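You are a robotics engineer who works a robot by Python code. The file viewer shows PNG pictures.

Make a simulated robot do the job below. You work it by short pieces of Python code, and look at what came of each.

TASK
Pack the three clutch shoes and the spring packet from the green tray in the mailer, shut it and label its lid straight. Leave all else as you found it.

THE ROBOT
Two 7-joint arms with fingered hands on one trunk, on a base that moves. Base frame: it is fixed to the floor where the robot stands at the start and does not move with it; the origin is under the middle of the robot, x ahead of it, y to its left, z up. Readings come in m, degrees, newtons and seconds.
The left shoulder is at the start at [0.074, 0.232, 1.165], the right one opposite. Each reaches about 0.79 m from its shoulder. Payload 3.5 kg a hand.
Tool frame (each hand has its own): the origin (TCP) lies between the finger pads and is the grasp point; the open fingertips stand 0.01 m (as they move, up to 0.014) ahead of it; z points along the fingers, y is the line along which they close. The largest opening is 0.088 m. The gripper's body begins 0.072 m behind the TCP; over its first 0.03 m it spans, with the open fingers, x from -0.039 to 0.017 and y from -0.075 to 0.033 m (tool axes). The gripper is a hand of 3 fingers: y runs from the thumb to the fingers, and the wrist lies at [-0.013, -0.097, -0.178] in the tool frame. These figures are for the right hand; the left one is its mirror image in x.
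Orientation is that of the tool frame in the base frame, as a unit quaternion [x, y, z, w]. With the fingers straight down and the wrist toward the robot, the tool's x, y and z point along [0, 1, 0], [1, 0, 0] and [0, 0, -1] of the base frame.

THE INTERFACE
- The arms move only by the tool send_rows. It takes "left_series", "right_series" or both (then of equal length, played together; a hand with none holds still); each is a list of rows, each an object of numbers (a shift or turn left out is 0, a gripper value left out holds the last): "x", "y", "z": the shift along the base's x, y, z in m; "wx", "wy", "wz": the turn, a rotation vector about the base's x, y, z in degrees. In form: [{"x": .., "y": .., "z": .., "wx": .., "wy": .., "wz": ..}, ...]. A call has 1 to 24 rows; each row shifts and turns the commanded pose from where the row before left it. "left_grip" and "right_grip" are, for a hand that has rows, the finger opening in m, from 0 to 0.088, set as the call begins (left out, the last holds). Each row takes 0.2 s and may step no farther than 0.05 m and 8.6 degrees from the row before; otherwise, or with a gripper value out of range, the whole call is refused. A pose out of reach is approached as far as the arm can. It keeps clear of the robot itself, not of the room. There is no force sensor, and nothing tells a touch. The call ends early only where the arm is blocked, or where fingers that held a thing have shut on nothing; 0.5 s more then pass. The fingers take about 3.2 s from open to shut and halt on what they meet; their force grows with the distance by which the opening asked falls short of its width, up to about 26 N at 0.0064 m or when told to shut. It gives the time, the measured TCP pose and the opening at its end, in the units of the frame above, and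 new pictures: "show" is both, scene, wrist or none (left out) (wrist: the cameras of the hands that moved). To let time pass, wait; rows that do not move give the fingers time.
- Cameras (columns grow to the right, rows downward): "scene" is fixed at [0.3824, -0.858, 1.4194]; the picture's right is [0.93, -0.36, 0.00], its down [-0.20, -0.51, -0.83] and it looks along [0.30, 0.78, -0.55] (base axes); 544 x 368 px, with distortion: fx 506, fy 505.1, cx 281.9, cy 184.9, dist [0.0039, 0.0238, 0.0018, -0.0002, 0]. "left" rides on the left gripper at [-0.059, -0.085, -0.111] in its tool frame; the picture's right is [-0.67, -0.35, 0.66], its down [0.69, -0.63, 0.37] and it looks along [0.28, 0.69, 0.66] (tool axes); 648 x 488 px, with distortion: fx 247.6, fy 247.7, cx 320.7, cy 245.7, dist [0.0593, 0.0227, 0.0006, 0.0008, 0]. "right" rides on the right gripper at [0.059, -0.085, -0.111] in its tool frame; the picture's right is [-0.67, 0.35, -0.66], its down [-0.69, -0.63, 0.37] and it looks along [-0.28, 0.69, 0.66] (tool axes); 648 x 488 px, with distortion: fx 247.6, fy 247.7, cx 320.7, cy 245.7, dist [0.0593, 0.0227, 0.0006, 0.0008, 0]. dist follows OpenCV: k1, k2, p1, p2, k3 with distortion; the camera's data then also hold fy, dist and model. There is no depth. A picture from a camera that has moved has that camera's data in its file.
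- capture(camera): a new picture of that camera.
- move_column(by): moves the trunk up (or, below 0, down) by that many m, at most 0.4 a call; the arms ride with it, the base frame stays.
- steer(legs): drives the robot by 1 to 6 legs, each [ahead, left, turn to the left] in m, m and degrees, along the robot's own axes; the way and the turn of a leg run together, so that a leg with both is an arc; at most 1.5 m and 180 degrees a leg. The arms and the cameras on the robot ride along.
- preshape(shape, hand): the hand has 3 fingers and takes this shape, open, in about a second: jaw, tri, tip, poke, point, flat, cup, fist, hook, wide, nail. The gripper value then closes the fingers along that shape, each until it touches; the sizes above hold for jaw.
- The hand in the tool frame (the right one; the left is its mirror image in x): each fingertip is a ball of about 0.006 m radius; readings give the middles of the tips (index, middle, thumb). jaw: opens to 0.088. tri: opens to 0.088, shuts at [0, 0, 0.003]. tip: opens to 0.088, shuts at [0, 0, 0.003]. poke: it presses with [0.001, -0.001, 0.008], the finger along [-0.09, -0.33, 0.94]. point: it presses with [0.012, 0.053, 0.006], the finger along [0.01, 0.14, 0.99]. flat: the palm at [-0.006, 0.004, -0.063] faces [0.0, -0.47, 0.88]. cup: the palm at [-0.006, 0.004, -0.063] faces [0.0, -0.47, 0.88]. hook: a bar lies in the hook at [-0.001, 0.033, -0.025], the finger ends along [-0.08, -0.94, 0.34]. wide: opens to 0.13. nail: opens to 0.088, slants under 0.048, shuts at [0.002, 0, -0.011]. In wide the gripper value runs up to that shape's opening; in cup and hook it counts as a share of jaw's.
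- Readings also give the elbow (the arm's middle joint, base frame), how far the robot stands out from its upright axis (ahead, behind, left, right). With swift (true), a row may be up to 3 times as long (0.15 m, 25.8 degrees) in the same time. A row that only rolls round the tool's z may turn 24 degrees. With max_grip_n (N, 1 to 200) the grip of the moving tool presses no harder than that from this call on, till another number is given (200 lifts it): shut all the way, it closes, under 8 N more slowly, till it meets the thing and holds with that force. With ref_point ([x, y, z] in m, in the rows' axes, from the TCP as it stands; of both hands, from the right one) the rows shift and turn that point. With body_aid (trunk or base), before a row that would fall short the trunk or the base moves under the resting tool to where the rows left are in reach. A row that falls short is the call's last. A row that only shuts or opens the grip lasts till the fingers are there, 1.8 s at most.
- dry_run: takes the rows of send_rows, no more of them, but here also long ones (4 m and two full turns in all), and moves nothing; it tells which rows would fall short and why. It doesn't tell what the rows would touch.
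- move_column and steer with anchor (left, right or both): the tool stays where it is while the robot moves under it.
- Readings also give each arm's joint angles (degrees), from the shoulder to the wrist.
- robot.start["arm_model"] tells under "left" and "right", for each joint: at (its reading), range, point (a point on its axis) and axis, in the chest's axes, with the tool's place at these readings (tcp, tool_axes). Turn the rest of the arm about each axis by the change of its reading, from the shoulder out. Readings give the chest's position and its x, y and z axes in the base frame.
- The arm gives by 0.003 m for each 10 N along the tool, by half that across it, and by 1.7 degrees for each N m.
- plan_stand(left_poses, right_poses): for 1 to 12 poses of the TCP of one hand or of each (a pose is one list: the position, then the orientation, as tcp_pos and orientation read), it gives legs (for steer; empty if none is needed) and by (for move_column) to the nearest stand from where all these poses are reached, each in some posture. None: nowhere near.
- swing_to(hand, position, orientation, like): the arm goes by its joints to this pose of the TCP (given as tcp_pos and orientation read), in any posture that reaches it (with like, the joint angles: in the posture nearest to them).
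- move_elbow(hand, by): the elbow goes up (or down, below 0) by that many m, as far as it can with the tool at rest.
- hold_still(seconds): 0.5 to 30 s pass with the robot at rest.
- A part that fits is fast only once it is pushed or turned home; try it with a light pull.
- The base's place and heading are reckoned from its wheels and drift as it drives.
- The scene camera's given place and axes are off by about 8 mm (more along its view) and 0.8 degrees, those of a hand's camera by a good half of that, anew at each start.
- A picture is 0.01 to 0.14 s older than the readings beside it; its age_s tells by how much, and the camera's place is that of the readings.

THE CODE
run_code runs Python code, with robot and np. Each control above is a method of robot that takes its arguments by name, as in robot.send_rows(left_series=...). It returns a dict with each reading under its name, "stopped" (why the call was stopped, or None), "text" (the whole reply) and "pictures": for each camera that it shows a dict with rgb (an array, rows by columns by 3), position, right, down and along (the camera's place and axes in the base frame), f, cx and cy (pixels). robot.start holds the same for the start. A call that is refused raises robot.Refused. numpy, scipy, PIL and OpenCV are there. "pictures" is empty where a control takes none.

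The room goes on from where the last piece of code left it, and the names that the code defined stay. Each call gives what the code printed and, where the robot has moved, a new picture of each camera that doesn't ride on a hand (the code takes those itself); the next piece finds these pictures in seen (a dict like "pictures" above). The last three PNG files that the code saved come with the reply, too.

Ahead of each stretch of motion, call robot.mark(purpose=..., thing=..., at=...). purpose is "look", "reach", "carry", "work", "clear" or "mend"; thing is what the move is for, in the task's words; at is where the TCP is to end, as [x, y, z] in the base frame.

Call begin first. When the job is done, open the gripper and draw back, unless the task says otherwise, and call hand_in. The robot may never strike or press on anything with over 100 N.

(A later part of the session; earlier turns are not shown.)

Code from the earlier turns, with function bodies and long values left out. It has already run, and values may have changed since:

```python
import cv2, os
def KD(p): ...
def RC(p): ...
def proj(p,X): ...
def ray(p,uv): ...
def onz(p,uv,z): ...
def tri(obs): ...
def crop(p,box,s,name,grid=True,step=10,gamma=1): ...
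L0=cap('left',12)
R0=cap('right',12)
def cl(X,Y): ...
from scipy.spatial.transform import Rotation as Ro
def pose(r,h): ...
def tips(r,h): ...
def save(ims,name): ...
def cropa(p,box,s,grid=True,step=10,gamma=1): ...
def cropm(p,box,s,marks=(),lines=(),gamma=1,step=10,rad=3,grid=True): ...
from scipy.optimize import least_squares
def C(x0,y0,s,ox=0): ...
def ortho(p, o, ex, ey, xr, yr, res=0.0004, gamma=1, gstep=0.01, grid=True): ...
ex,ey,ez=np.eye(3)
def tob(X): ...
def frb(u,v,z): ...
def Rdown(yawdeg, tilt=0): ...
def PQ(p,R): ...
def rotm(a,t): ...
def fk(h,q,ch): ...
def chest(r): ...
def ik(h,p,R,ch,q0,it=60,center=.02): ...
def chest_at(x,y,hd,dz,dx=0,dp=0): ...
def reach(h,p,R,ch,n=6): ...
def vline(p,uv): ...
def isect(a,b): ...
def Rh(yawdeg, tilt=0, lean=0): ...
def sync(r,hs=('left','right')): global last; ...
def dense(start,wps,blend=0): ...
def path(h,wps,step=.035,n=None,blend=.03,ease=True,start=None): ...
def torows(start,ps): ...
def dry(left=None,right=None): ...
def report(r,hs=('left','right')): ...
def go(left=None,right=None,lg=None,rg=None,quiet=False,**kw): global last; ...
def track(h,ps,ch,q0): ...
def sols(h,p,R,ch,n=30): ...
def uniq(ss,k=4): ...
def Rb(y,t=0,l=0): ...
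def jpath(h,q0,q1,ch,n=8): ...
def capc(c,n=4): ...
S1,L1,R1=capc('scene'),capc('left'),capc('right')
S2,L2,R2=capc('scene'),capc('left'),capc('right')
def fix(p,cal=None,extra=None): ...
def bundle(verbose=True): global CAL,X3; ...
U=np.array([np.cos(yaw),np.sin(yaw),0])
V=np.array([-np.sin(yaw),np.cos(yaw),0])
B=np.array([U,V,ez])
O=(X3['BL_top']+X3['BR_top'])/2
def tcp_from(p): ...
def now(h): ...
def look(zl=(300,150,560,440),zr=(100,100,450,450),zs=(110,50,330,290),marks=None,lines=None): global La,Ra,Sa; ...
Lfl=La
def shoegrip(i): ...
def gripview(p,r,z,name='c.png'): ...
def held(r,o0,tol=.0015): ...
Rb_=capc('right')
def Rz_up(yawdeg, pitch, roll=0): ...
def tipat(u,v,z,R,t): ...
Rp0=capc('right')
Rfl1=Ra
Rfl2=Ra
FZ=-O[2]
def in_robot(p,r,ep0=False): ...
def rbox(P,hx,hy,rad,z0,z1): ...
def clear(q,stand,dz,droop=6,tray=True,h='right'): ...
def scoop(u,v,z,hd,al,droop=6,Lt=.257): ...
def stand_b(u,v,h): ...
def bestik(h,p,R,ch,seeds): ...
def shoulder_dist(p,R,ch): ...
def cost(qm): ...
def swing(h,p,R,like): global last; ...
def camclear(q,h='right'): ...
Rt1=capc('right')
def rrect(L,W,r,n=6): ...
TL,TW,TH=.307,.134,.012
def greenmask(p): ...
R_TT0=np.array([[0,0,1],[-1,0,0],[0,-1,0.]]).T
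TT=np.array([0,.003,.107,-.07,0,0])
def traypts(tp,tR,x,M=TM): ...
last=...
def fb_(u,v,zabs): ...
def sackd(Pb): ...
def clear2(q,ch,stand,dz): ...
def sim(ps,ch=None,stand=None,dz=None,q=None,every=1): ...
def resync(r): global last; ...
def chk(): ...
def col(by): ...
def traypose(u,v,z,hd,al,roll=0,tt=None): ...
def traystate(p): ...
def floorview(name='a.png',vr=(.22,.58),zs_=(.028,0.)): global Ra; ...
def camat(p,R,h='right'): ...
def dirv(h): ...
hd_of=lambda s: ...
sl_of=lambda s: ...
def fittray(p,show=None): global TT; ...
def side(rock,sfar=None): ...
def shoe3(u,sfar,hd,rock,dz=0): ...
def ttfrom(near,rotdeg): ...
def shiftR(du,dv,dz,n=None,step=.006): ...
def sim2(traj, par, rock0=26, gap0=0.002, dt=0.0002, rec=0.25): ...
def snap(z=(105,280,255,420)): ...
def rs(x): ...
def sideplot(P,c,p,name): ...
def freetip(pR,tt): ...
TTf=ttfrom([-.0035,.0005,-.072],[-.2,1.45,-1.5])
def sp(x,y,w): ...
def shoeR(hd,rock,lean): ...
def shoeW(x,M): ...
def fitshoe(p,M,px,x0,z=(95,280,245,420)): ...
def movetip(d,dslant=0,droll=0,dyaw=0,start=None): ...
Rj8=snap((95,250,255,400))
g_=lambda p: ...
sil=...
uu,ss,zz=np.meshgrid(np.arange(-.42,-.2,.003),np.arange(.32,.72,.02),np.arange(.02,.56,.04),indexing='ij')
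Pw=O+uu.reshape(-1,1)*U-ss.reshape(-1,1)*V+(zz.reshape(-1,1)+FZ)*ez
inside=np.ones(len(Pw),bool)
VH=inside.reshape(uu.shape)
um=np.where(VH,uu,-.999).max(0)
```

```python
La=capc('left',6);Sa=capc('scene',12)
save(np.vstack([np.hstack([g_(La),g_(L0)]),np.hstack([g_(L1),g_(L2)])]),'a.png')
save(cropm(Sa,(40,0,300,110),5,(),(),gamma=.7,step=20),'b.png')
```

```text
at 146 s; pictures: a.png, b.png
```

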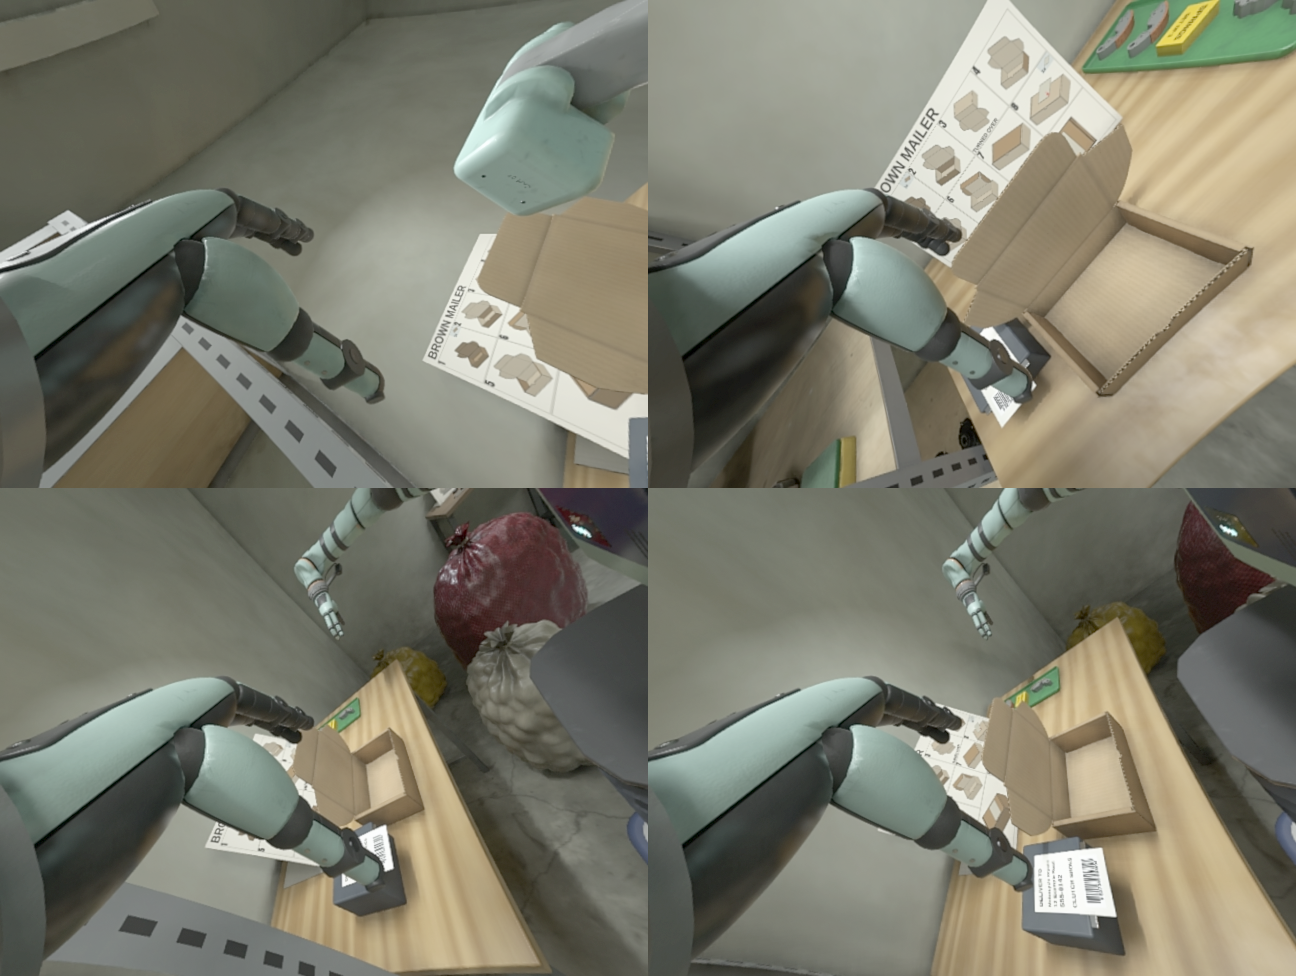

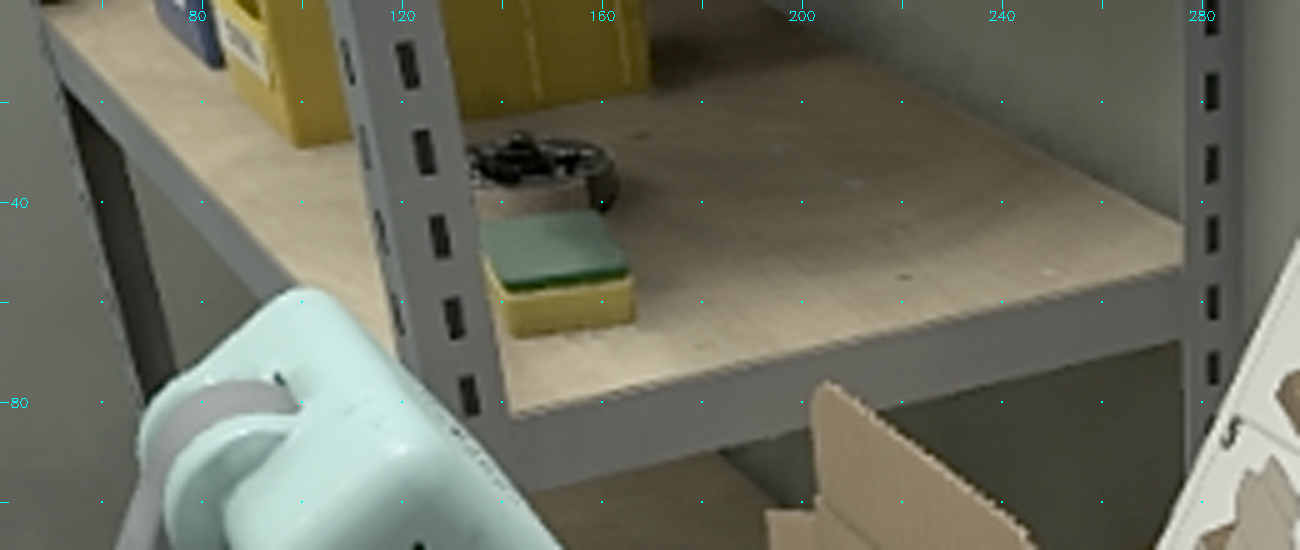

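```python
from scipy import ndimage
gu,gs,gz=np.arange(-.72,-.05,.005),np.arange(.2,.80,.005),np.arange(0,.75,.005)
uu,ss,zz=np.meshgrid(gu,gs,gz,indexing='ij')
Pw=O+uu.reshape(-1,1)*U-ss.reshape(-1,1)*V+(zz.reshape(-1,1)+FZ)*ez
inside=(sackd(np.c_[uu.ravel(),-ss.ravel(),zz.ravel()])<-.01)
for n,poly in sil.items():
    f=fix(globals()[n]);m=np.zeros((488,648),np.uint8);cv2.fillPoly(m,[np.array(poly)],1)
    ii=np.where(inside)[0];d=Pw[ii]-f['position'];ii=ii[d@f['along']>.5*np.linalg.norm(d,axis=1)]
    uv=proj(f,Pw[ii]);ok=(uv[:,0]>=0)&(uv[:,0]<647)&(uv[:,1]>=0)&(uv[:,1]<487)
    inside[ii[ok]]&=m[uv[ok,1].round().astype(int),uv[ok,0].round().astype(int)]>0
inside=inside.reshape(uu.shape);SD=(ndimage.distance_transform_edt(~inside)-ndimage.distance_transform_edt(inside))*.005
sackd0=sackd
def sackd(Pb):
    I=np.array([(Pb[:,0]-gu[0])/.005,(-Pb[:,1]-gs[0])/.005,Pb[:,2]/.005]);d=ndimage.map_coordinates(SD,I,order=1,cval=np.nan)
    return np.where(np.isnan(d),sackd0(Pb),d-.002)
HS=[([-.013,-.05,-.118],.038),([-.01,-.025,-.09],.03),([0,.01,-.06],.028),([0,.02,-.025],.016),([0,-.025,-.055],.018),([0,-.018,-.02],.01),([.059,-.085,-.111],.022),([.03,-.09,-.14],.018)]
TG=np.array([[x,y,z] for x in np.linspace(-TL/2,TL/2,40) for y in (-TW/2,0,TW/2) for z in (0,TH)])
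def clear2(q,ch,stand,dz):
    p,R,Ps,_=fk('right',q,ch);S=[];rad=[];nm=[]
    for k,(a,b,r_) in enumerate(((Ps[2],Ps[3],.046),(Ps[3],Ps[4],.046),(Ps[4],Ps[5],.042),(Ps[5],Ps[6],.045))):
        for f in np.linspace(0,1,7): S.append(a+(b-a)*f);rad.append(r_);nm.append('arm%d'%k)
    for k,(t,r_) in enumerate(HS): S.append(p+R@np.array(t));rad.append(r_);nm.append('h%d'%k)
    S=np.vstack([S,traypts(p,R,TT,TG)]);rad=np.r_[rad,np.zeros(len(TG))];nm+=['tray']*len(TG)
    Pr=(S-[stand[0],stand[1],0])@rotm(ez,np.radians(stand[2]));Pb=(S-O)@B.T;Pb[:,2]=S[:,2]
    bel=rbox(Pr,.19,.16,.06,.2,.875+dz)-rad;bel[:4]=9
    out={'base':rbox(Pr,.24,.205,.10,0,.24)-rad,'bel':bel,'tab':np.minimum(rbox(Pb-[.075,-.119,0],.282,.437,.001,.777,.804),rbox(Pb-[.075,-.119,0],.245,.435,.001,.73,.78))-rad,
    'leg':rbox(Pb-[-.153,-.537,0],.015,.015,.001,0,.8)-rad,'bar':rbox(Pb-[.08,-.537,0],.22,.015,.001,.14,.26)-rad,'sack':sackd(Pb)-rad,'floor':S[:,2]-rad}
    return ' '.join('%s %d(%s)'%(k,round(v.min()*1000),nm[v.argmin()]) for k,v in out.items())
TT=TTf.copy()
def blade(u,s,z,hd,al,roll=-100,tt=None):
    # pose with the low far corner (middle of the wall) at (u,-s,z)
    p,R=traypose(0,0,0,hd,al,roll,tt);c=traypts(p,R,TT if tt is None else tt,np.array([[TL/2,TW/2,TH/2]]))[0]
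    return p+fb_(u,-s,z)-c,R
ch=chest(last);q0=np.array(last['right_joint angles'],float)
print([j['range'] for j in robot.start['arm_model']['right']['joints']] if 'joints' in robot.start['arm_model']['right'] else robot.start['arm_model']['right'])
for roll in (-90,-100):
  for hd in (-90,-95,-100):
    for al in (44,48,52):
        pR=blade(-.233,.635,.008,hd,al,roll);q,e=ik('right',*pR,ch,q0)
        print(roll,hd,al,q.round(),round(e,3),clear2(q,ch,last['robot x, y, heading'],ch[0][2]-1.146))
```

```text
{'at': [16.47, 146.07, -47.62, 133.49, 36.08, 0.62, 91.5], 'range': [[-66.0, 170.0], [-23.0, 147.0], [-147.0, 147.0], [2.0, 144.0], [-164.0, 164.0], [-164.0, 164.0], [-172.0, 172.0]], 'point': [[0.037, -0.1716, 0.0011], [0.0426, -0.2388, 0.002], [0.0263, -0.2898, 0.0747], [0.0118, -0.4248, 0.2386], [0.0892, -0.4485, 0.1871], [0.2275, -0.4504, 0.0505], [0.2666, -0.4505, 0.0118]], 'axis': [[-0.0009, -0.955, 0.2966], [-0.9583, -0.084, -0.2732], [-0.1801, -0.5648, 0.8053], [0.5583, 0.6153, 0.5564], [0.7114, -0.0101, -0.7027], [0.9642, 0.0236, 0.2641], [0.7113, -0.0008, -0.7029]], 'slides': [False, False, False, False, False, False, False], 'tcp': [0.3491, -0.4379, -0.1114], 'tool_axes': [[-0.0005, 1.0, -0.0016], [0.9894, 0.0007, 0.145], [0.145, -0.0015, -0.9894]]}
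-90 -90 44 [  46.   39.  -79.   39.   81.  -86. -104.] 0.0 base 222(arm3) bel 175(arm0) tab 42(arm0) leg 21(h6) bar 69(h4) sack 9(h3) floor 8(tray)
-90 -90 48 [  45.   45.  -80.   45.   83.  -84. -108.] 0.0 base 244(arm3) bel 196(arm0) tab 38(arm0) leg -3(h6) bar 62(h4) sack 6(h3) floor 8(tray)
-90 -90 52 [  45.   49.  -80.   49.   85.  -80. -113.] 0.0 base 260(tray) bel 212(arm0) tab 35(arm0) leg -27(h6) bar 59(h4) sack 5(h3) floor 8(tray)
-90 -95 44 [  47.   35.  -76.   29.   85.  -86. -109.] 0.0 base 237(arm3) bel 164(arm0) tab 38(arm0) leg 13(h6) bar 57(h4) sack 21(h3) floor 8(tray)
-90 -95 48 [  46.   42.  -77.   38.   87.  -85. -111.] 0.0 base 252(tray) bel 189(arm0) tab 36(arm0) leg -10(h6) bar 50(h4) sack 17(h3) floor 8(tray)
-90 -95 52 [  46.   47.  -77.   43.   89.  -82. -116.] 0.0 base 266(tray) bel 206(arm0) tab 34(arm0) leg -30(h6) bar 49(h4) sack 14(h3) floor 8(tray)
-90 -100 44 [  51.   27.  -75.    9.   89.  -83. -120.] 0.003 base 248(tray) bel 141(arm0) tab 33(arm0) leg 7(h6) bar 45(h4) sack 32(h3) floor 10(tray)
-90 -100 48 [  48.   38.  -74.   28.   91.  -85. -116.] 0.0 base 261(tray) bel 177(arm0) tab 34(arm0) leg -16(h6) bar 38(h4) sack 27(h3) floor 8(tray)
-90 -100 52 [  47.   44.  -74.   35.   93.  -83. -119.] 0.0 base 275(tray) bel 197(arm0) tab 32(arm0) leg -22(h6) bar 39(h4) sack 23(h3) floor 8(tray)
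-100 -90 44 [  48.   32.  -80.   27.   79.  -89. -114.] 0.0 base 219(arm3) bel 151(arm0) tab 40(arm0) leg 32(h6) bar 61(h4) sack 21(h3) floor 7(tray)
-100 -90 48 [  47.   40.  -81.   38.   81.  -88. -115.] 0.0 base 240(arm3) bel 180(arm0) tab 37(arm0) leg 9(h6) bar 52(h4) sack 17(h3) floor 7(tray)
-100 -90 52 [  46.   45.  -81.   43.   83.  -85. -119.] 0.0 base 261(tray) bel 199(arm0) tab 34(arm0) leg -13(h6) bar 47(h4) sack 18(h3) floor 7(tray)
-100 -95 44 [  51.   23.  -76.    6.   81.  -84. -126.] 0.005 base 235(arm3) bel 126(arm0) tab 36(arm0) leg 26(h6) bar 50(h4) sack 32(h3) floor 11(tray)
-100 -95 48 [  49.   36.  -78.   27.   85.  -88. -121.] 0.0 base 253(tray) bel 168(arm0) tab 36(arm0) leg 5(h6) bar 40(h4) sack 28(h3) floor 7(tray)
-100 -95 52 [  48.   43.  -78.   36.   87.  -86. -123.] 0.0 base 267(tray) bel 191(arm0) tab 32(arm0) leg -7(h6) bar 37(h4) sack 26(h3) floor 7(tray)
-100 -100 44 [  49.   31.  -68.   20.   79.  -93. -117.] 0.015 base 246(tray) bel 153(arm0) tab 35(arm0) leg 19(h5) bar 42(h4) sack 43(h3) floor 21(tray)
-100 -100 48 [  52.   27.  -73.    6.   86.  -84. -132.] 0.005 base 260(tray) bel 142(arm0) tab 31(arm0) leg 7(h6) bar 30(h4) sack 36(h3) floor 11(tray)
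-100 -100 52 [  50.   37.  -75.   22.   91.  -86. -130.] 0.0 base 275(tray) bel 175(arm0) tab 31(arm0) leg -4(h4) bar 26(h4) sack 35(h3) floor 7(tray)
at 146 s; pictures: none, as the robot has not moved
```

```python
ps=path('right',[traypose(-.175,-.47,.065,-90,38,-35),blade(-.233,.47,.04,-90,47,-97)],step=.025,blend=.03)
sim(ps,every=2);d=dry(None,ps);print(len(ps))
```

```text
0 [-0.15 -0.3   0.16] [ 48.  24. -72.  44.  45. -61. -23.] 0.0 base 110(tray) bel 124(arm0) tab 42(arm0) leg 18(tray) bar 97(tray) sack 88(tray) floor 15(tray)
2 [-0.16 -0.3   0.18] [ 47.  28. -71.  53.  53. -71. -29.] 0.0 base 104(tray) bel 138(arm0) tab 42(arm0) leg 28(tray) bar 91(tray) sack 76(tray) floor 22(tray)
4 [-0.17 -0.29  0.2 ] [ 47.  30. -70.  60.  61. -80. -34.] 0.0 base 102(h2) bel 147(arm0) tab 41(arm0) leg 39(tray) bar 87(tray) sack 63(tray) floor 30(tray)
6 [-0.18 -0.29  0.21] [ 47.  32. -70.  63.  68. -87. -41.] 0.0 base 95(h2) bel 146(h2) tab 40(arm0) leg 40(tray) bar 84(tray) sack 59(tray) floor 32(tray)
8 [-0.19 -0.31  0.22] [ 47.  33. -70.  64.  73. -92. -48.] 0.0 base 97(h2) bel 146(h2) tab 39(arm0) leg 34(tray) bar 80(tray) sack 59(tray) floor 30(tray)
10 [-0.2  -0.32  0.23] [ 47.  34. -71.  64.  77. -97. -55.] 0.0 base 100(h2) bel 148(h2) tab 39(arm0) leg 31(tray) bar 77(tray) sack 57(tray) floor 29(tray)
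12 [-0.21 -0.33  0.24] [  47.   35.  -72.   64.   81. -102.  -61.] 0.0 base 107(h2) bel 152(h2) tab 38(arm0) leg 31(tray) bar 74(tray) sack 57(tray) floor 30(tray)
14 [-0.22 -0.34  0.25] [  47.   35.  -73.   65.   85. -108.  -67.] 0.0 base 109(tray) bel 157(h2) tab 38(arm0) leg 35(tray) bar 72(tray) sack 58(tray) floor 32(tray)
16 [-0.22 -0.35  0.25] [  47.   36.  -75.   65.   88. -113.  -72.] 0.0 base 103(tray) bel 153(tray) tab 38(arm0) leg 43(tray) bar 71(tray) sack 57(tray) floor 36(tray)
18 [-0.23 -0.36  0.26] [  47.   37.  -76.   66.   90. -117.  -76.] 0.0 base 102(tray) bel 149(tray) tab 38(arm0) leg 43(tray) bar 71(tray) sack 56(tray) floor 40(tray)
every row is in reach
right fingertips at the last pose, as now bent (base frame): [[0.422, -0.438, 0.26], [0.418, -0.427, 0.251], [0.432, -0.431, 0.257]]
19
at 146 s; pictures: scene
```

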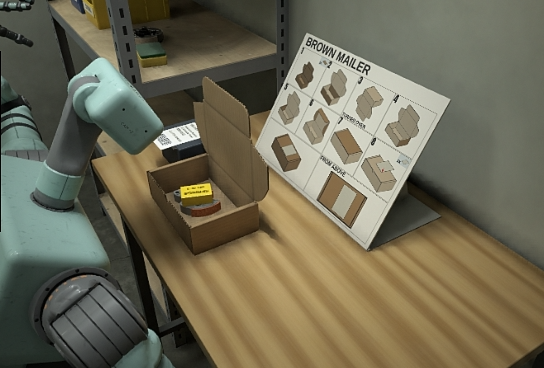

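```python
robot.mark(purpose='mend',thing='fallen clutch shoe',at=[float(x) for x in ps[-1][0]])
r=go(None,ps)
def bladeview(vr=(.40,.70),ur=(-.33,-.13),show=True):
    p=capc('right',10);fittray(p);tp,tR=tcp_from(p)
    Q=traypts(tp,tR,TT,np.array([[TL/2,TW/2,TH/2],[-TL/2,TW/2,TH/2],[TL/2,-TW/2,TH/2]]));Qb=np.array([tob(a) for a in Q])-[0,0,FZ];d=Qb[0]-Qb[1];d/=np.linalg.norm(d)
    hz=np.cross(ez,d);hz/=np.linalg.norm(hz);e=(Qb[0]-Qb[2])/TW
    print('corner',(Qb[0]*1000).round(1),'heading',np.degrees(np.arctan2(d[1],d[0])).round(1),'slant',np.degrees(np.arcsin(-d[2])).round(1),'roll',np.degrees(np.arctan2(e@np.cross(d,hz),e@hz)).round(1))
    print(last['right_fingertips']);print(clear2(np.array(last['right_joint angles']),chest(last),last['robot x, y, heading'],chest(last)[0][2]-1.146))
    save(ortho(fix(p),O+ez*(FZ+.018),-V,U,vr,ur,.0003,gamma=.55),'a.png')
    if show: save(cropm(p,(0,0,648,488),2,(),[proj(fix(p),traypts(tp,tR,TT))[list(range(24))+[0]]],gamma=.6,step=50),'b.png')
    return p
Rk1=bladeview()
```

```text
t 150.0 stopped None
right [ 0.4286 -0.4313  0.2592] box [-232.4 -362.2 -545.1] err mm [-2.  -2.6  0.4] deg [-0.4 -0.1  0.1] open 0.0034 q [48.2, 37.5, -78.8, 67.5, 91.1, -116.0, -74.3] elbow [0.4391, -0.4417, 0.6118]
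tray in tool: near end [  5.1   3.  -68.5] tip [-27.   -9.6 236.6] rot deg [ 2.49 -5.94 -2.37] rms 0.84
corner [-227.5 -441.7   23.6] heading -86.5 slant 54.2 roll -95.2
[[0.0062, 0.0054, 0.0025], [-0.0085, 0.0082, 0.0018], [-0.0003, -0.0049, 0.002]]
base 105(tray) bel 149(tray) tab 35(arm0) leg 35(tray) bar 65(tray) sack 63(tray) floor 28(tray)
at 150 s; pictures: scene, a.png, b.png
```

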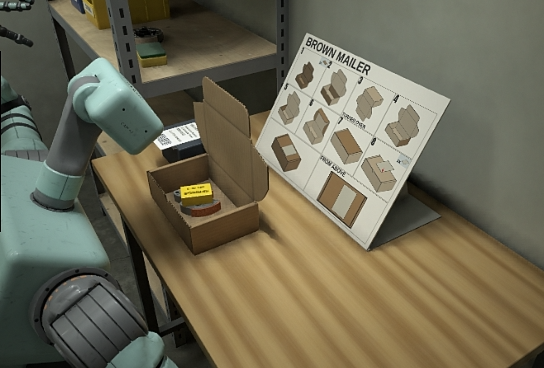

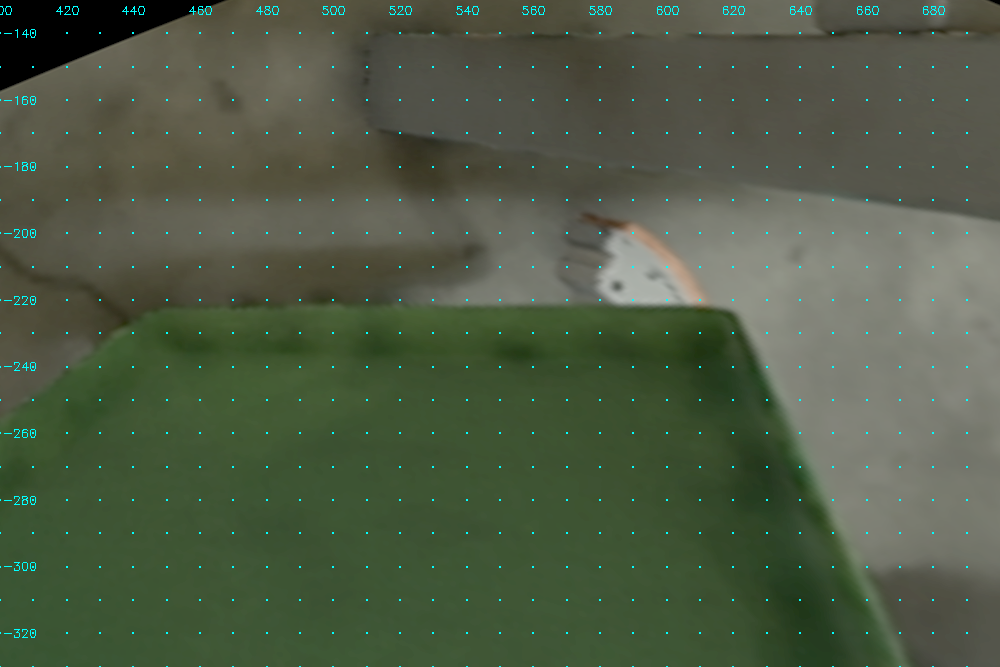

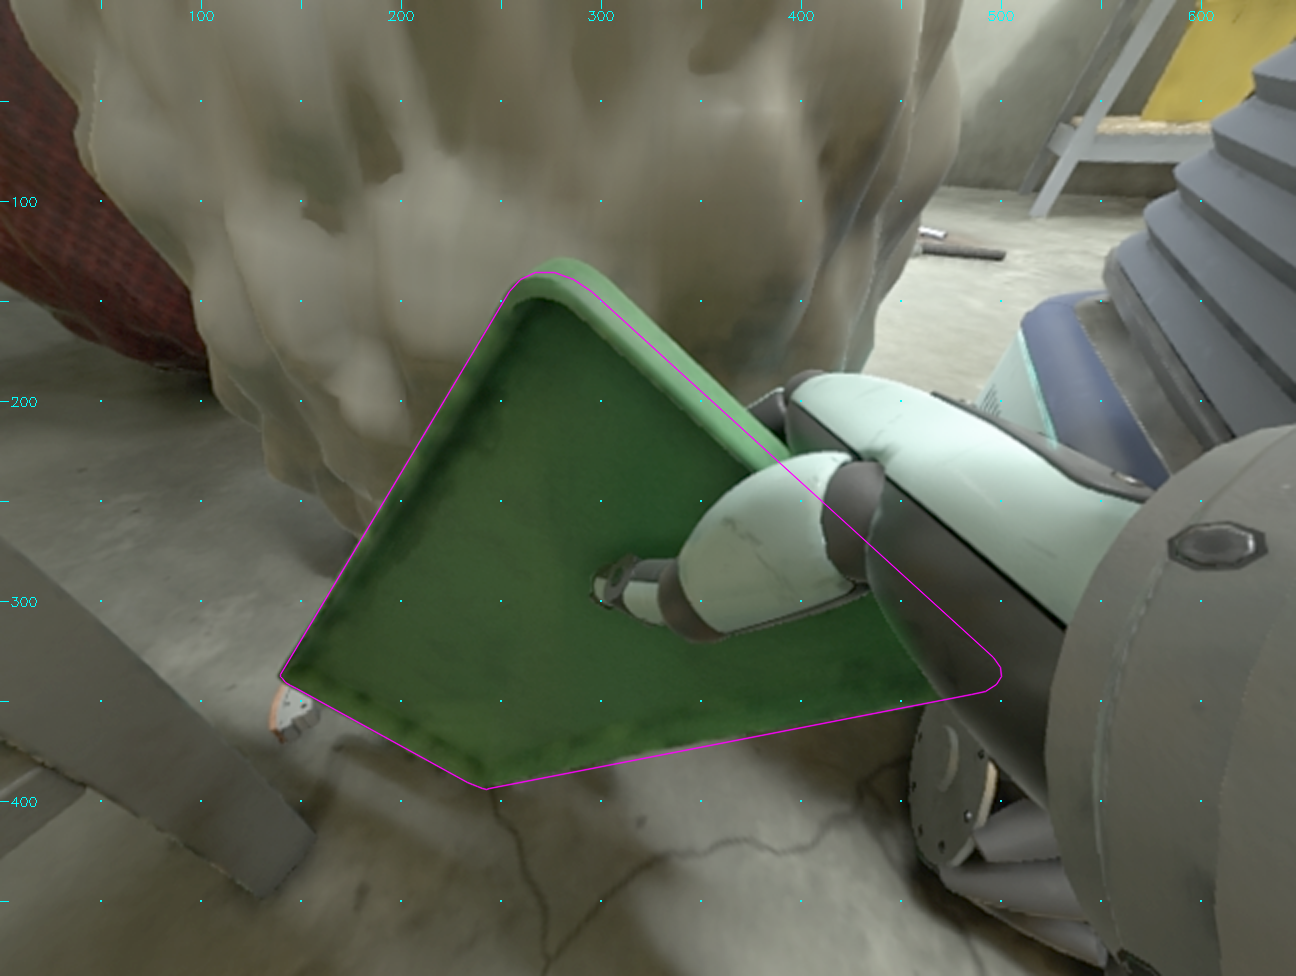

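```python
ps=path('right',[blade(-.233,.52,.05,-89,49,-96),blade(-.233,.628,.04,-89,48,-96)],step=.025,blend=.03)
sim(ps,every=2);d=dry(None,ps);assert d['text'].startswith('every row')
robot.mark(purpose='mend',thing='fallen clutch shoe',at=[float(x) for x in ps[-1][0]])
r=go(None,ps)
Rk2=bladeview()
```

```text
0 [-0.23 -0.37  0.26] [  48.   38.  -78.   66.   91. -116.  -75.] 0.0 base 116(tray) bel 160(tray) tab 35(arm0) leg 36(tray) bar 65(tray) sack 60(h3) floor 30(tray)
2 [-0.23 -0.42  0.27] [  47.   42.  -78.   65.   91. -116.  -76.] 0.0 base 151(tray) bel 188(arm3) tab 33(arm0) leg 44(tray) bar 72(tray) sack 42(h3) floor 47(tray)
4 [-0.23 -0.46  0.27] [  46.   45.  -77.   62.   87. -111.  -83.] 0.0 base 189(tray) bel 197(arm0) tab 35(arm0) leg 45(tray) bar 73(tray) sack 27(h3) floor 45(tray)
6 [-0.23 -0.51  0.26] [  45.   46.  -76.   55.   83. -104.  -93.] 0.0 base 226(arm3) bel 200(arm0) tab 37(arm0) leg 36(h6) bar 72(h5) sack 20(h3) floor 41(tray)
7 [-0.23 -0.52  0.26] [  44.   46.  -76.   53.   82. -102.  -95.] 0.0 base 233(arm3) bel 199(arm0) tab 38(arm0) leg 26(h6) bar 69(h5) sack 18(h3) floor 40(tray)
every row is in reach
right fingertips at the last pose, as now bent (base frame): [[0.452, -0.596, 0.266], [0.447, -0.586, 0.256], [0.461, -0.588, 0.262]]
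t 151.9 stopped None
right [ 0.4548 -0.5878  0.2628] box [-237.8 -520.8 -541.5] err mm [-4.  -1.6 -0.7] deg [ 0.1 -0.1  0. ] open 0.0033 q [44.2, 47.0, -76.3, 55.3, 82.4, -102.6, -93.6] elbow [0.4308, -0.4877, 0.6327]
tray in tool: near end [ 14.4   8.9 -54. ] tip [-34.8  21.  248.8] rot deg [-3.52 -8.85 15.77] rms 6.38
corner [-245.  -633.4   30.5] heading -96.4 slant 50.8 roll -83.0
[[0.0062, 0.0054, 0.0025], [-0.0085, 0.0082, 0.0018], [0.0016, -0.0051, 0.0016]]
base 235(arm3) bel 205(arm0) tab 36(arm0) leg 25(h6) bar 72(h5) sack 16(h3) floor 36(tray)
at 152 s; pictures: scene, a.png, b.png
```

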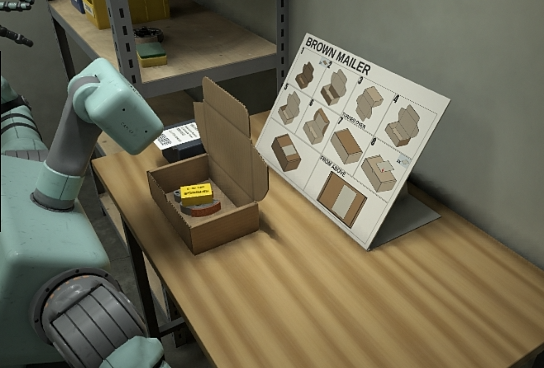

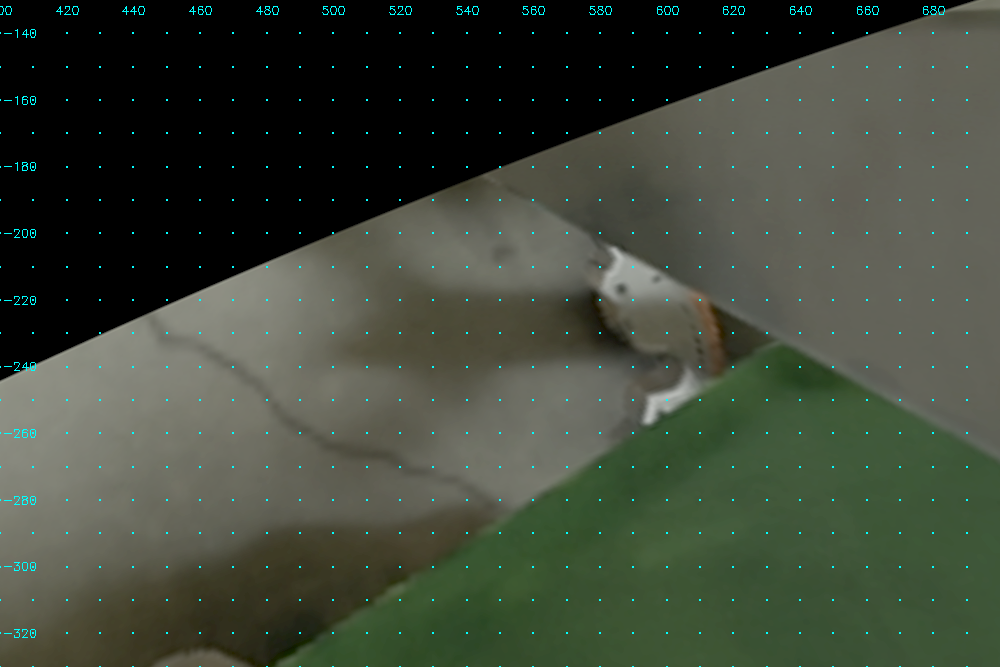

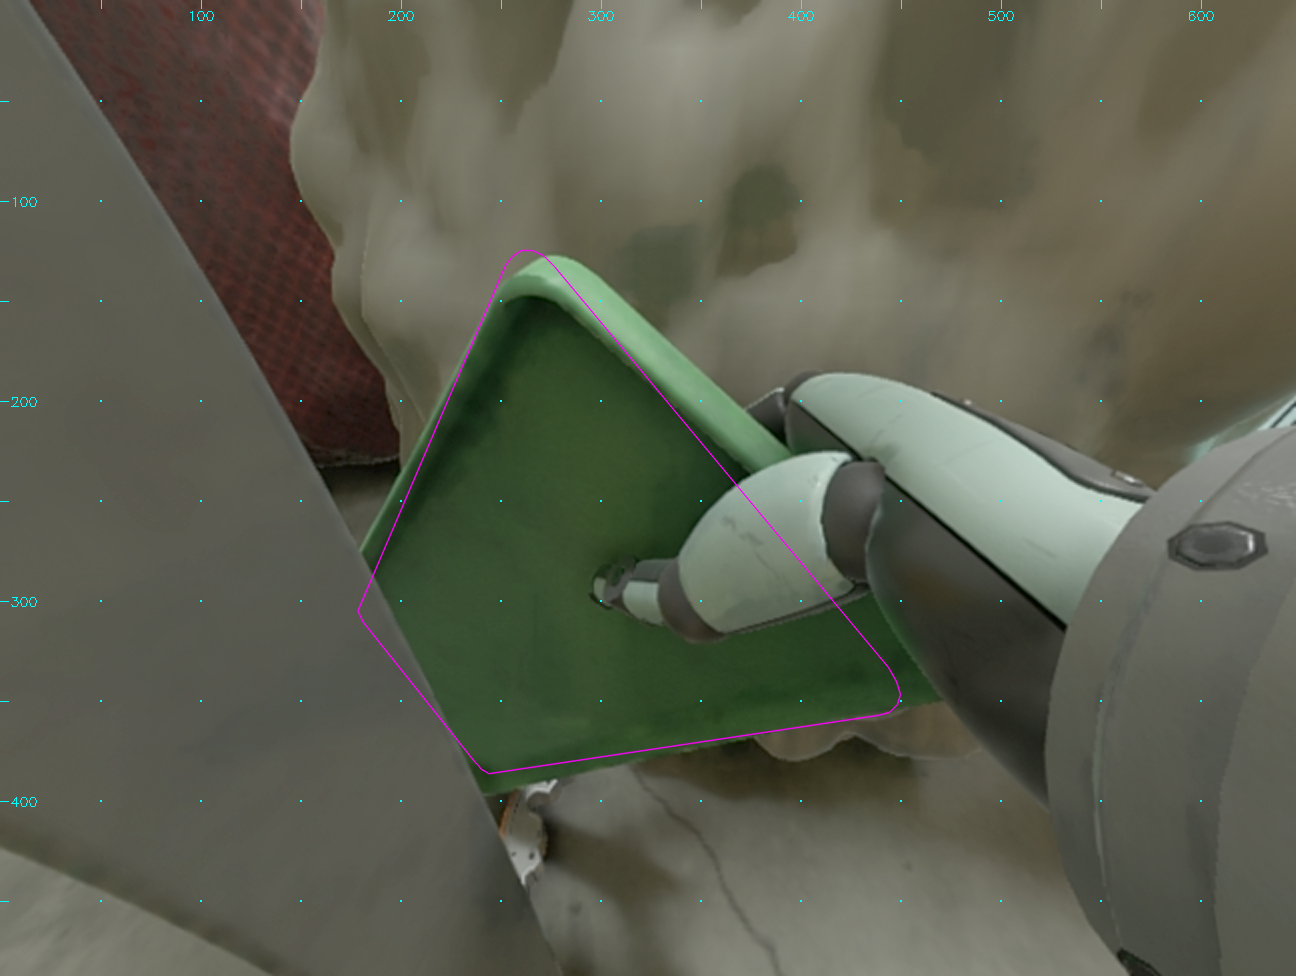

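```python
def legedge(p):
    f=fix(p);c=tob(f['position'])-[0,0,FZ];out=[]
    for a in ((-.168,-.522),(-.168,-.552),(-.138,-.522)): out.append(np.arctan2(a[1]-c[1],a[0]-c[0]))
    return min(out),max(out),np.hypot(c[0]+.153,c[1]+.522)
def fittray(p,show=None):
    global TT
    m=greenmask(p);cn=max(cv2.findContours(m,cv2.RETR_EXTERNAL,cv2.CHAIN_APPROX_NONE)[0],key=len).reshape(-1,2)
    hull=cv2.convexHull(cn);keep=np.array([abs(cv2.pointPolygonTest(hull,(float(a),float(b)),True))<3.5 for a,b in cn]);Q=(cn[keep][::4]+.5)/2-.5
    Q=Q[~((Q[:,0]>372)&(Q[:,1]>170)&(Q[:,1]<335))&~(Q[:,0]>455)]
    f=fix(p);tp,tR=tcp_from(p);a0,a1,dl=legedge(p)
    if (tob(traypts(tp,tR,TT,np.array([[TL/2,-TW/2,0]]))[0])[1]<-.53):
        az=np.array([np.arctan2(*(B@ray(f,a))[1::-1]) for a in Q]);mg=.006/dl+.01;Q=Q[(az<a0-mg)|(az>a1+mg)]
    T0_=TT.copy()
    def rs(x):
        uv=proj(f,traypts(tp,tR,x));H=uv[cv2.convexHull(uv.astype(np.float32),returnPoints=False).ravel()]
        E=np.roll(H,-1,0)-H;N=np.c_[E[:,1],-E[:,0]];N/=np.linalg.norm(N,axis=1)[:,None]+1e-9
        if ((H.mean(0)-H[0])@N[0])>0:N=-N
        return np.r_[(Q@N.T-(H*N).sum(1)).max(1),(x-T0_)*([100]*3+[10]*3)]
    s_=least_squares(rs,TT,loss='soft_l1',x_scale=[.001]*3+[.01]*3,diff_step=None);TT=s_.x
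    Rm_=Ro.from_rotvec(TT[3:]).as_matrix()@R_TT0
    print('tray in tool: near end',((TT[:3]-Rm_[:,0]*TL/2)*1000).round(1).tolist(),'tip',((TT[:3]+Rm_[:,0]*TL/2)*1000).round(1).tolist(),'rot deg',np.degrees(TT[3:]).round(2),'rms',np.sqrt((s_.fun**2).mean()).round(2))
    if show: save(cropm(p,(100,100,520,420),3,Q,[proj(f,traypts(tp,tR,TT))[list(range(24))+[0]]],gamma=.7,step=20,rad=1),show)
    return TT
TT=ttfrom([.0051,.003,-.0685],[2.49,-5.94,-2.37])
Rk2=bladeview()
print(tob(fix(Rk2)['position'])-[0,0,FZ])
```

```text
tray in tool: near end [7.7, 5.4, -64.6] tip [-29.7, -6.8, 239.9] rot deg [ 2.17 -7.04  2.11] rms 0.84
corner [-232.8 -627.5   35.9] heading -89.0 slant 49.0 roll -91.3
[[0.0062, 0.0054, 0.0025], [-0.0085, 0.0082, 0.0018], [0.0016, -0.0051, 0.0016]]
base 235(arm3) bel 205(arm0) tab 36(arm0) leg 25(h6) bar 72(h5) sack 16(h3) floor 42(tray)
[-0.14286035 -0.47044945  0.37217613]
at 152 s; pictures: a.png, b.png
```

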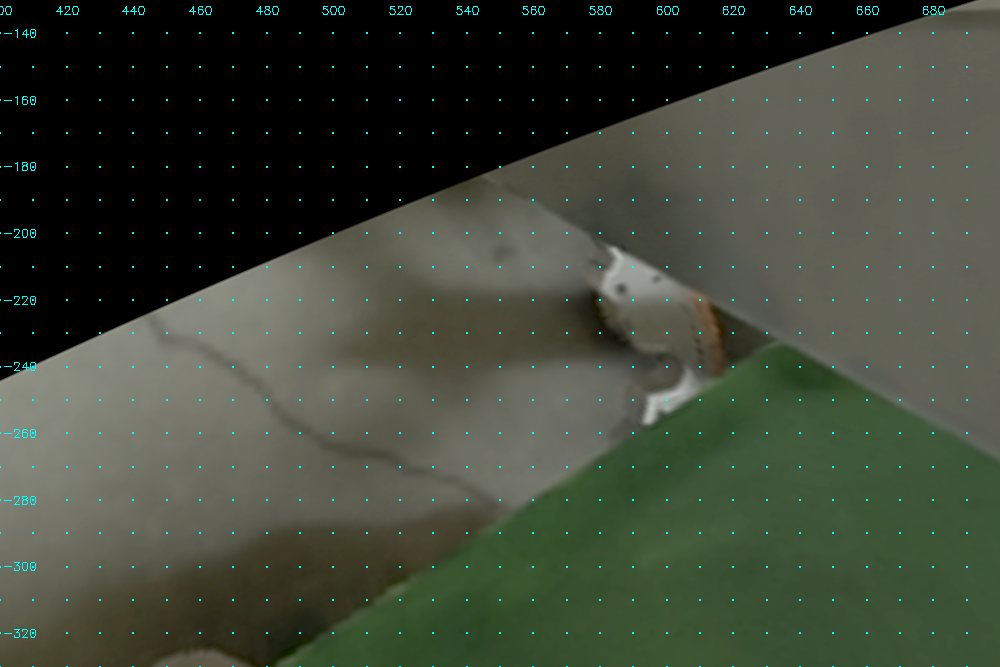

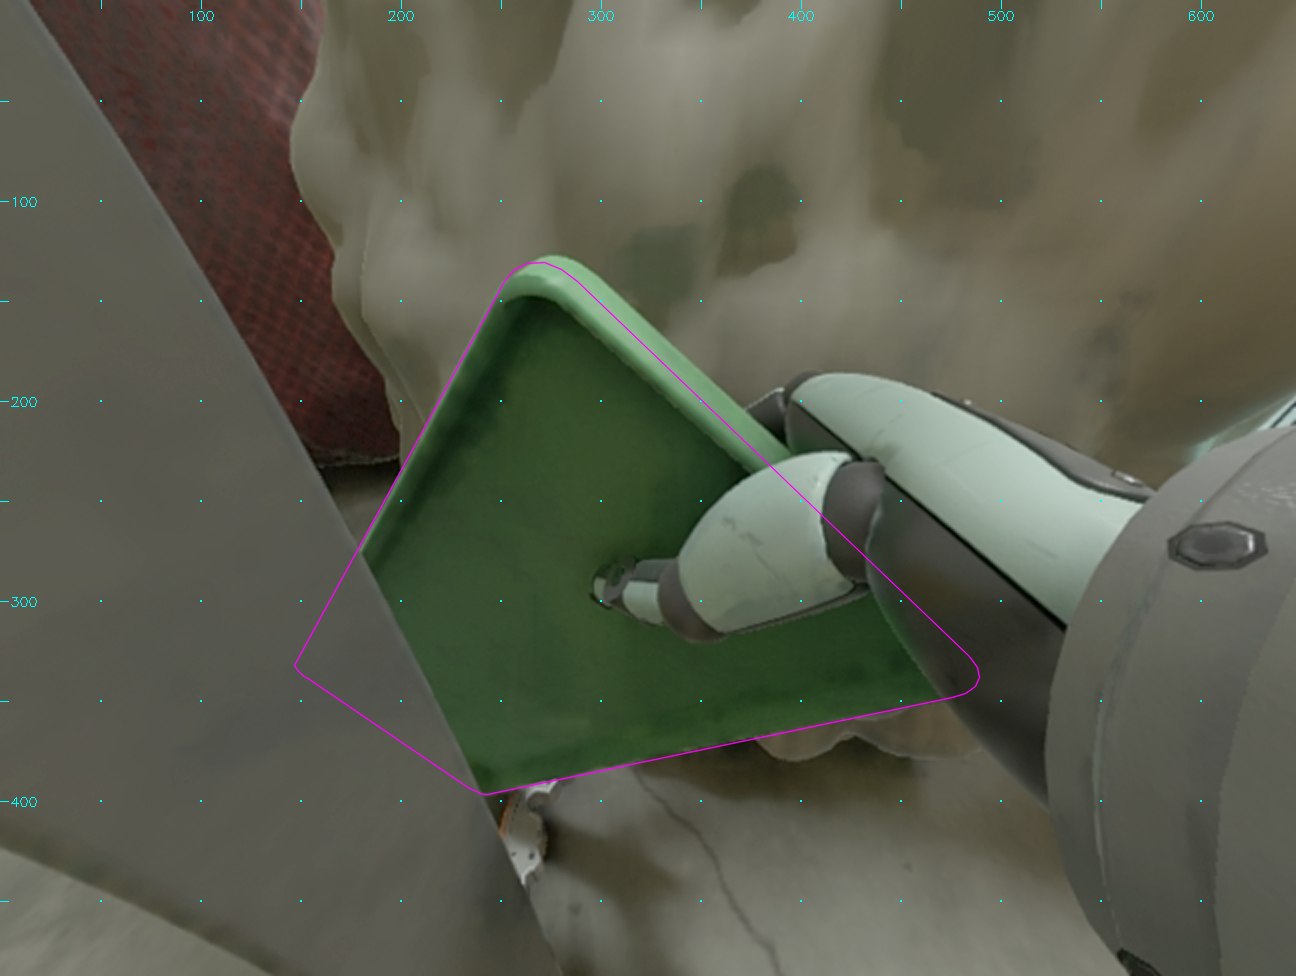

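```python
TTa=ttfrom([.0062,.004,-.067],[2.6,-6.4,-.5]);TTd=ttfrom([-.009,.004,-.067],[2.6,8,-.5]);TT=TTa.copy()
W=[blade(-.232,.631,.013,-89,49,-94,TTa)]
ps=path('right',W,n=4)
for f_,s_,al in [(.25,.626,49.2),(.5,.622,49.5),(.75,.619,50),(1,.616,50.5),(1,.608,52),(1,.600,53.5),(1,.594,54.5)]:
    ps.append(blade(-.232,s_,.012,-89,al,-94,TTa+(TTd-TTa)*f_))
sim(ps[:4],every=3);TT=TTd.copy();sim(ps[4:],every=1);TT=TTa.copy();d=dry(None,ps)
```

```text
0 [-0.23 -0.52  0.26] [  45.   44.  -76.   50.   81. -101.  -97.] 0.0 base 233(arm3) bel 195(arm0) tab 38(arm0) leg 25(h6) bar 68(h5) sack 18(h3) floor 33(tray)
3 [-0.23 -0.53  0.24] [  45.   38.  -75.   37.   78.  -95. -105.] 0.0 base 231(arm3) bel 173(arm0) tab 42(arm0) leg 19(h6) bar 61(h4) sack 15(h3) floor 13(tray)
0 [-0.23 -0.52  0.24] [  45.   41.  -75.   42.   80.  -94. -107.] 0.0 base 234(arm3) bel 182(arm0) tab 40(arm0) leg 16(h6) bar 62(h4) sack 16(h3) floor 36(tray)
1 [-0.23 -0.52  0.24] [  44.   43.  -73.   46.   81.  -93. -109.] 0.0 base 238(tray) bel 191(arm0) tab 40(arm0) leg 10(h6) bar 62(h4) sack 17(h3) floor 27(tray)
2 [-0.23 -0.52  0.24] [  43.   46.  -72.   49.   82.  -92. -113.] 0.0 base 237(tray) bel 200(arm0) tab 40(arm0) leg 3(h6) bar 62(h4) sack 17(h3) floor 18(tray)
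3 [-0.23 -0.52  0.24] [  42.   48.  -70.   52.   83.  -90. -117.] 0.0 base 236(tray) bel 207(arm0) tab 40(arm0) leg -4(h6) bar 62(h4) sack 18(h3) floor 12(tray)
4 [-0.23 -0.51  0.24] [  42.   49.  -69.   54.   84.  -91. -117.] 0.0 base 235(tray) bel 212(arm0) tab 41(arm0) leg -5(h6) bar 63(h4) sack 19(h3) floor 12(tray)
5 [-0.23 -0.51  0.24] [  41.   51.  -68.   56.   84.  -91. -118.] 0.0 base 234(tray) bel 216(arm0) tab 41(arm0) leg -6(h6) bar 65(h4) sack 19(h3) floor 12(tray)
6 [-0.23 -0.51  0.25] [  41.   51.  -68.   58.   85.  -91. -119.] 0.0 base 232(tray) bel 218(arm0) tab 41(arm0) leg -6(h6) bar 66(h4) sack 19(h3) floor 12(tray)
every row is in reach
right fingertips at the last pose, as now bent (base frame): [[0.45, -0.586, 0.246], [0.444, -0.573, 0.24], [0.459, -0.578, 0.244]]
at 152 s; pictures: scene
```

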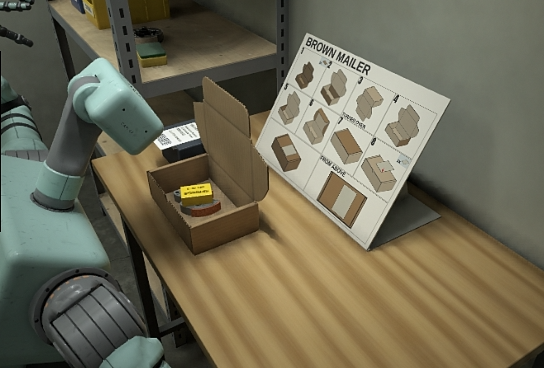

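```python
ps=path('right',[blade(-.232,.631,.013,-89,49,-96,TTa)],n=4)
for f_,s_,al in [(.25,.626,48.7),(.5,.622,48.3),(.75,.619,48),(1,.616,47.7),(1,.608,49),(1,.600,50.3),(1,.594,51.3)]:
    ps.append(blade(-.232,s_,.012,-89,al,-97,TTa+(TTd-TTa)*f_))
sim(ps[:4],every=3);TT=TTd.copy();sim(ps[4:],every=3);TT=TTa.copy();d=dry(None,ps);assert d['text'].startswith('every row')
assert min(.522+tob(p+R@np.array([.059,-.085,-.111]))[1] for p,R in ps)>.034
robot.mark(purpose='mend',thing='fallen clutch shoe',at=[float(x) for x in ps[-1][0]])
r=go(None,ps)
TT=(TTa+TTd)/2
Rk3=bladeview()
```

```text
0 [-0.23 -0.52  0.26] [  45.   44.  -76.   50.   81. -101.  -97.] 0.0 base 232(arm3) bel 194(arm0) tab 37(arm0) leg 25(h6) bar 68(h5) sack 18(h3) floor 33(tray)
3 [-0.23 -0.53  0.24] [  45.   37.  -75.   36.   78.  -95. -106.] 0.0 base 229(arm3) bel 169(arm0) tab 41(arm0) leg 22(h6) bar 60(h4) sack 16(h3) floor 13(tray)
0 [-0.23 -0.52  0.24] [  45.   38.  -75.   39.   79.  -95. -108.] 0.0 base 230(arm3) bel 175(arm0) tab 40(arm0) leg 23(h6) bar 61(h4) sack 20(h3) floor 36(tray)
3 [-0.23 -0.5   0.23] [  44.   44.  -72.   48.   82.  -94. -115.] 0.0 base 226(tray) bel 192(arm0) tab 40(arm0) leg 17(h6) bar 65(h4) sack 23(h3) floor 12(tray)
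6 [-0.23 -0.5   0.24] [  42.   47.  -70.   54.   83.  -95. -115.] 0.0 base 219(tray) bel 204(arm0) tab 40(arm0) leg 18(h6) bar 70(h4) sack 23(h3) floor 12(tray)
every row is in reach
right fingertips at the last pose, as now bent (base frame): [[0.451, -0.572, 0.242], [0.444, -0.56, 0.235], [0.46, -0.565, 0.239]]
t 154.6 stopped None
right [ 0.455  -0.5652  0.2396] box [-233.1 -498.7 -564.7] err mm [-2.  -2.7 -0.9] deg [-0.3 -0.3  0.1] open 0.0028 q [44.0, 48.4, -74.7, 56.0, 85.6, -92.6, -113.4] elbow [0.4321, -0.4953, 0.6414]
tray in tool: near end [-13.1, -3.0, -69.1] tip [50.5, -11.4, 231.1] rot deg [ 1.38 12.   -1.95] rms 0.52
corner [-231.9 -609.4   21.1] heading -89.6 slant 46.8 roll -98.9
[[0.004, 0.0049, 0.0027], [-0.0104, 0.0062, 0.003], [0.0017, -0.0056, 0.0016]]
base 218(tray) bel 209(arm0) tab 37(arm0) leg 17(h6) bar 68(tray) sack 19(h3) floor 24(tray)
at 155 s; pictures: scene, a.png, b.png
```

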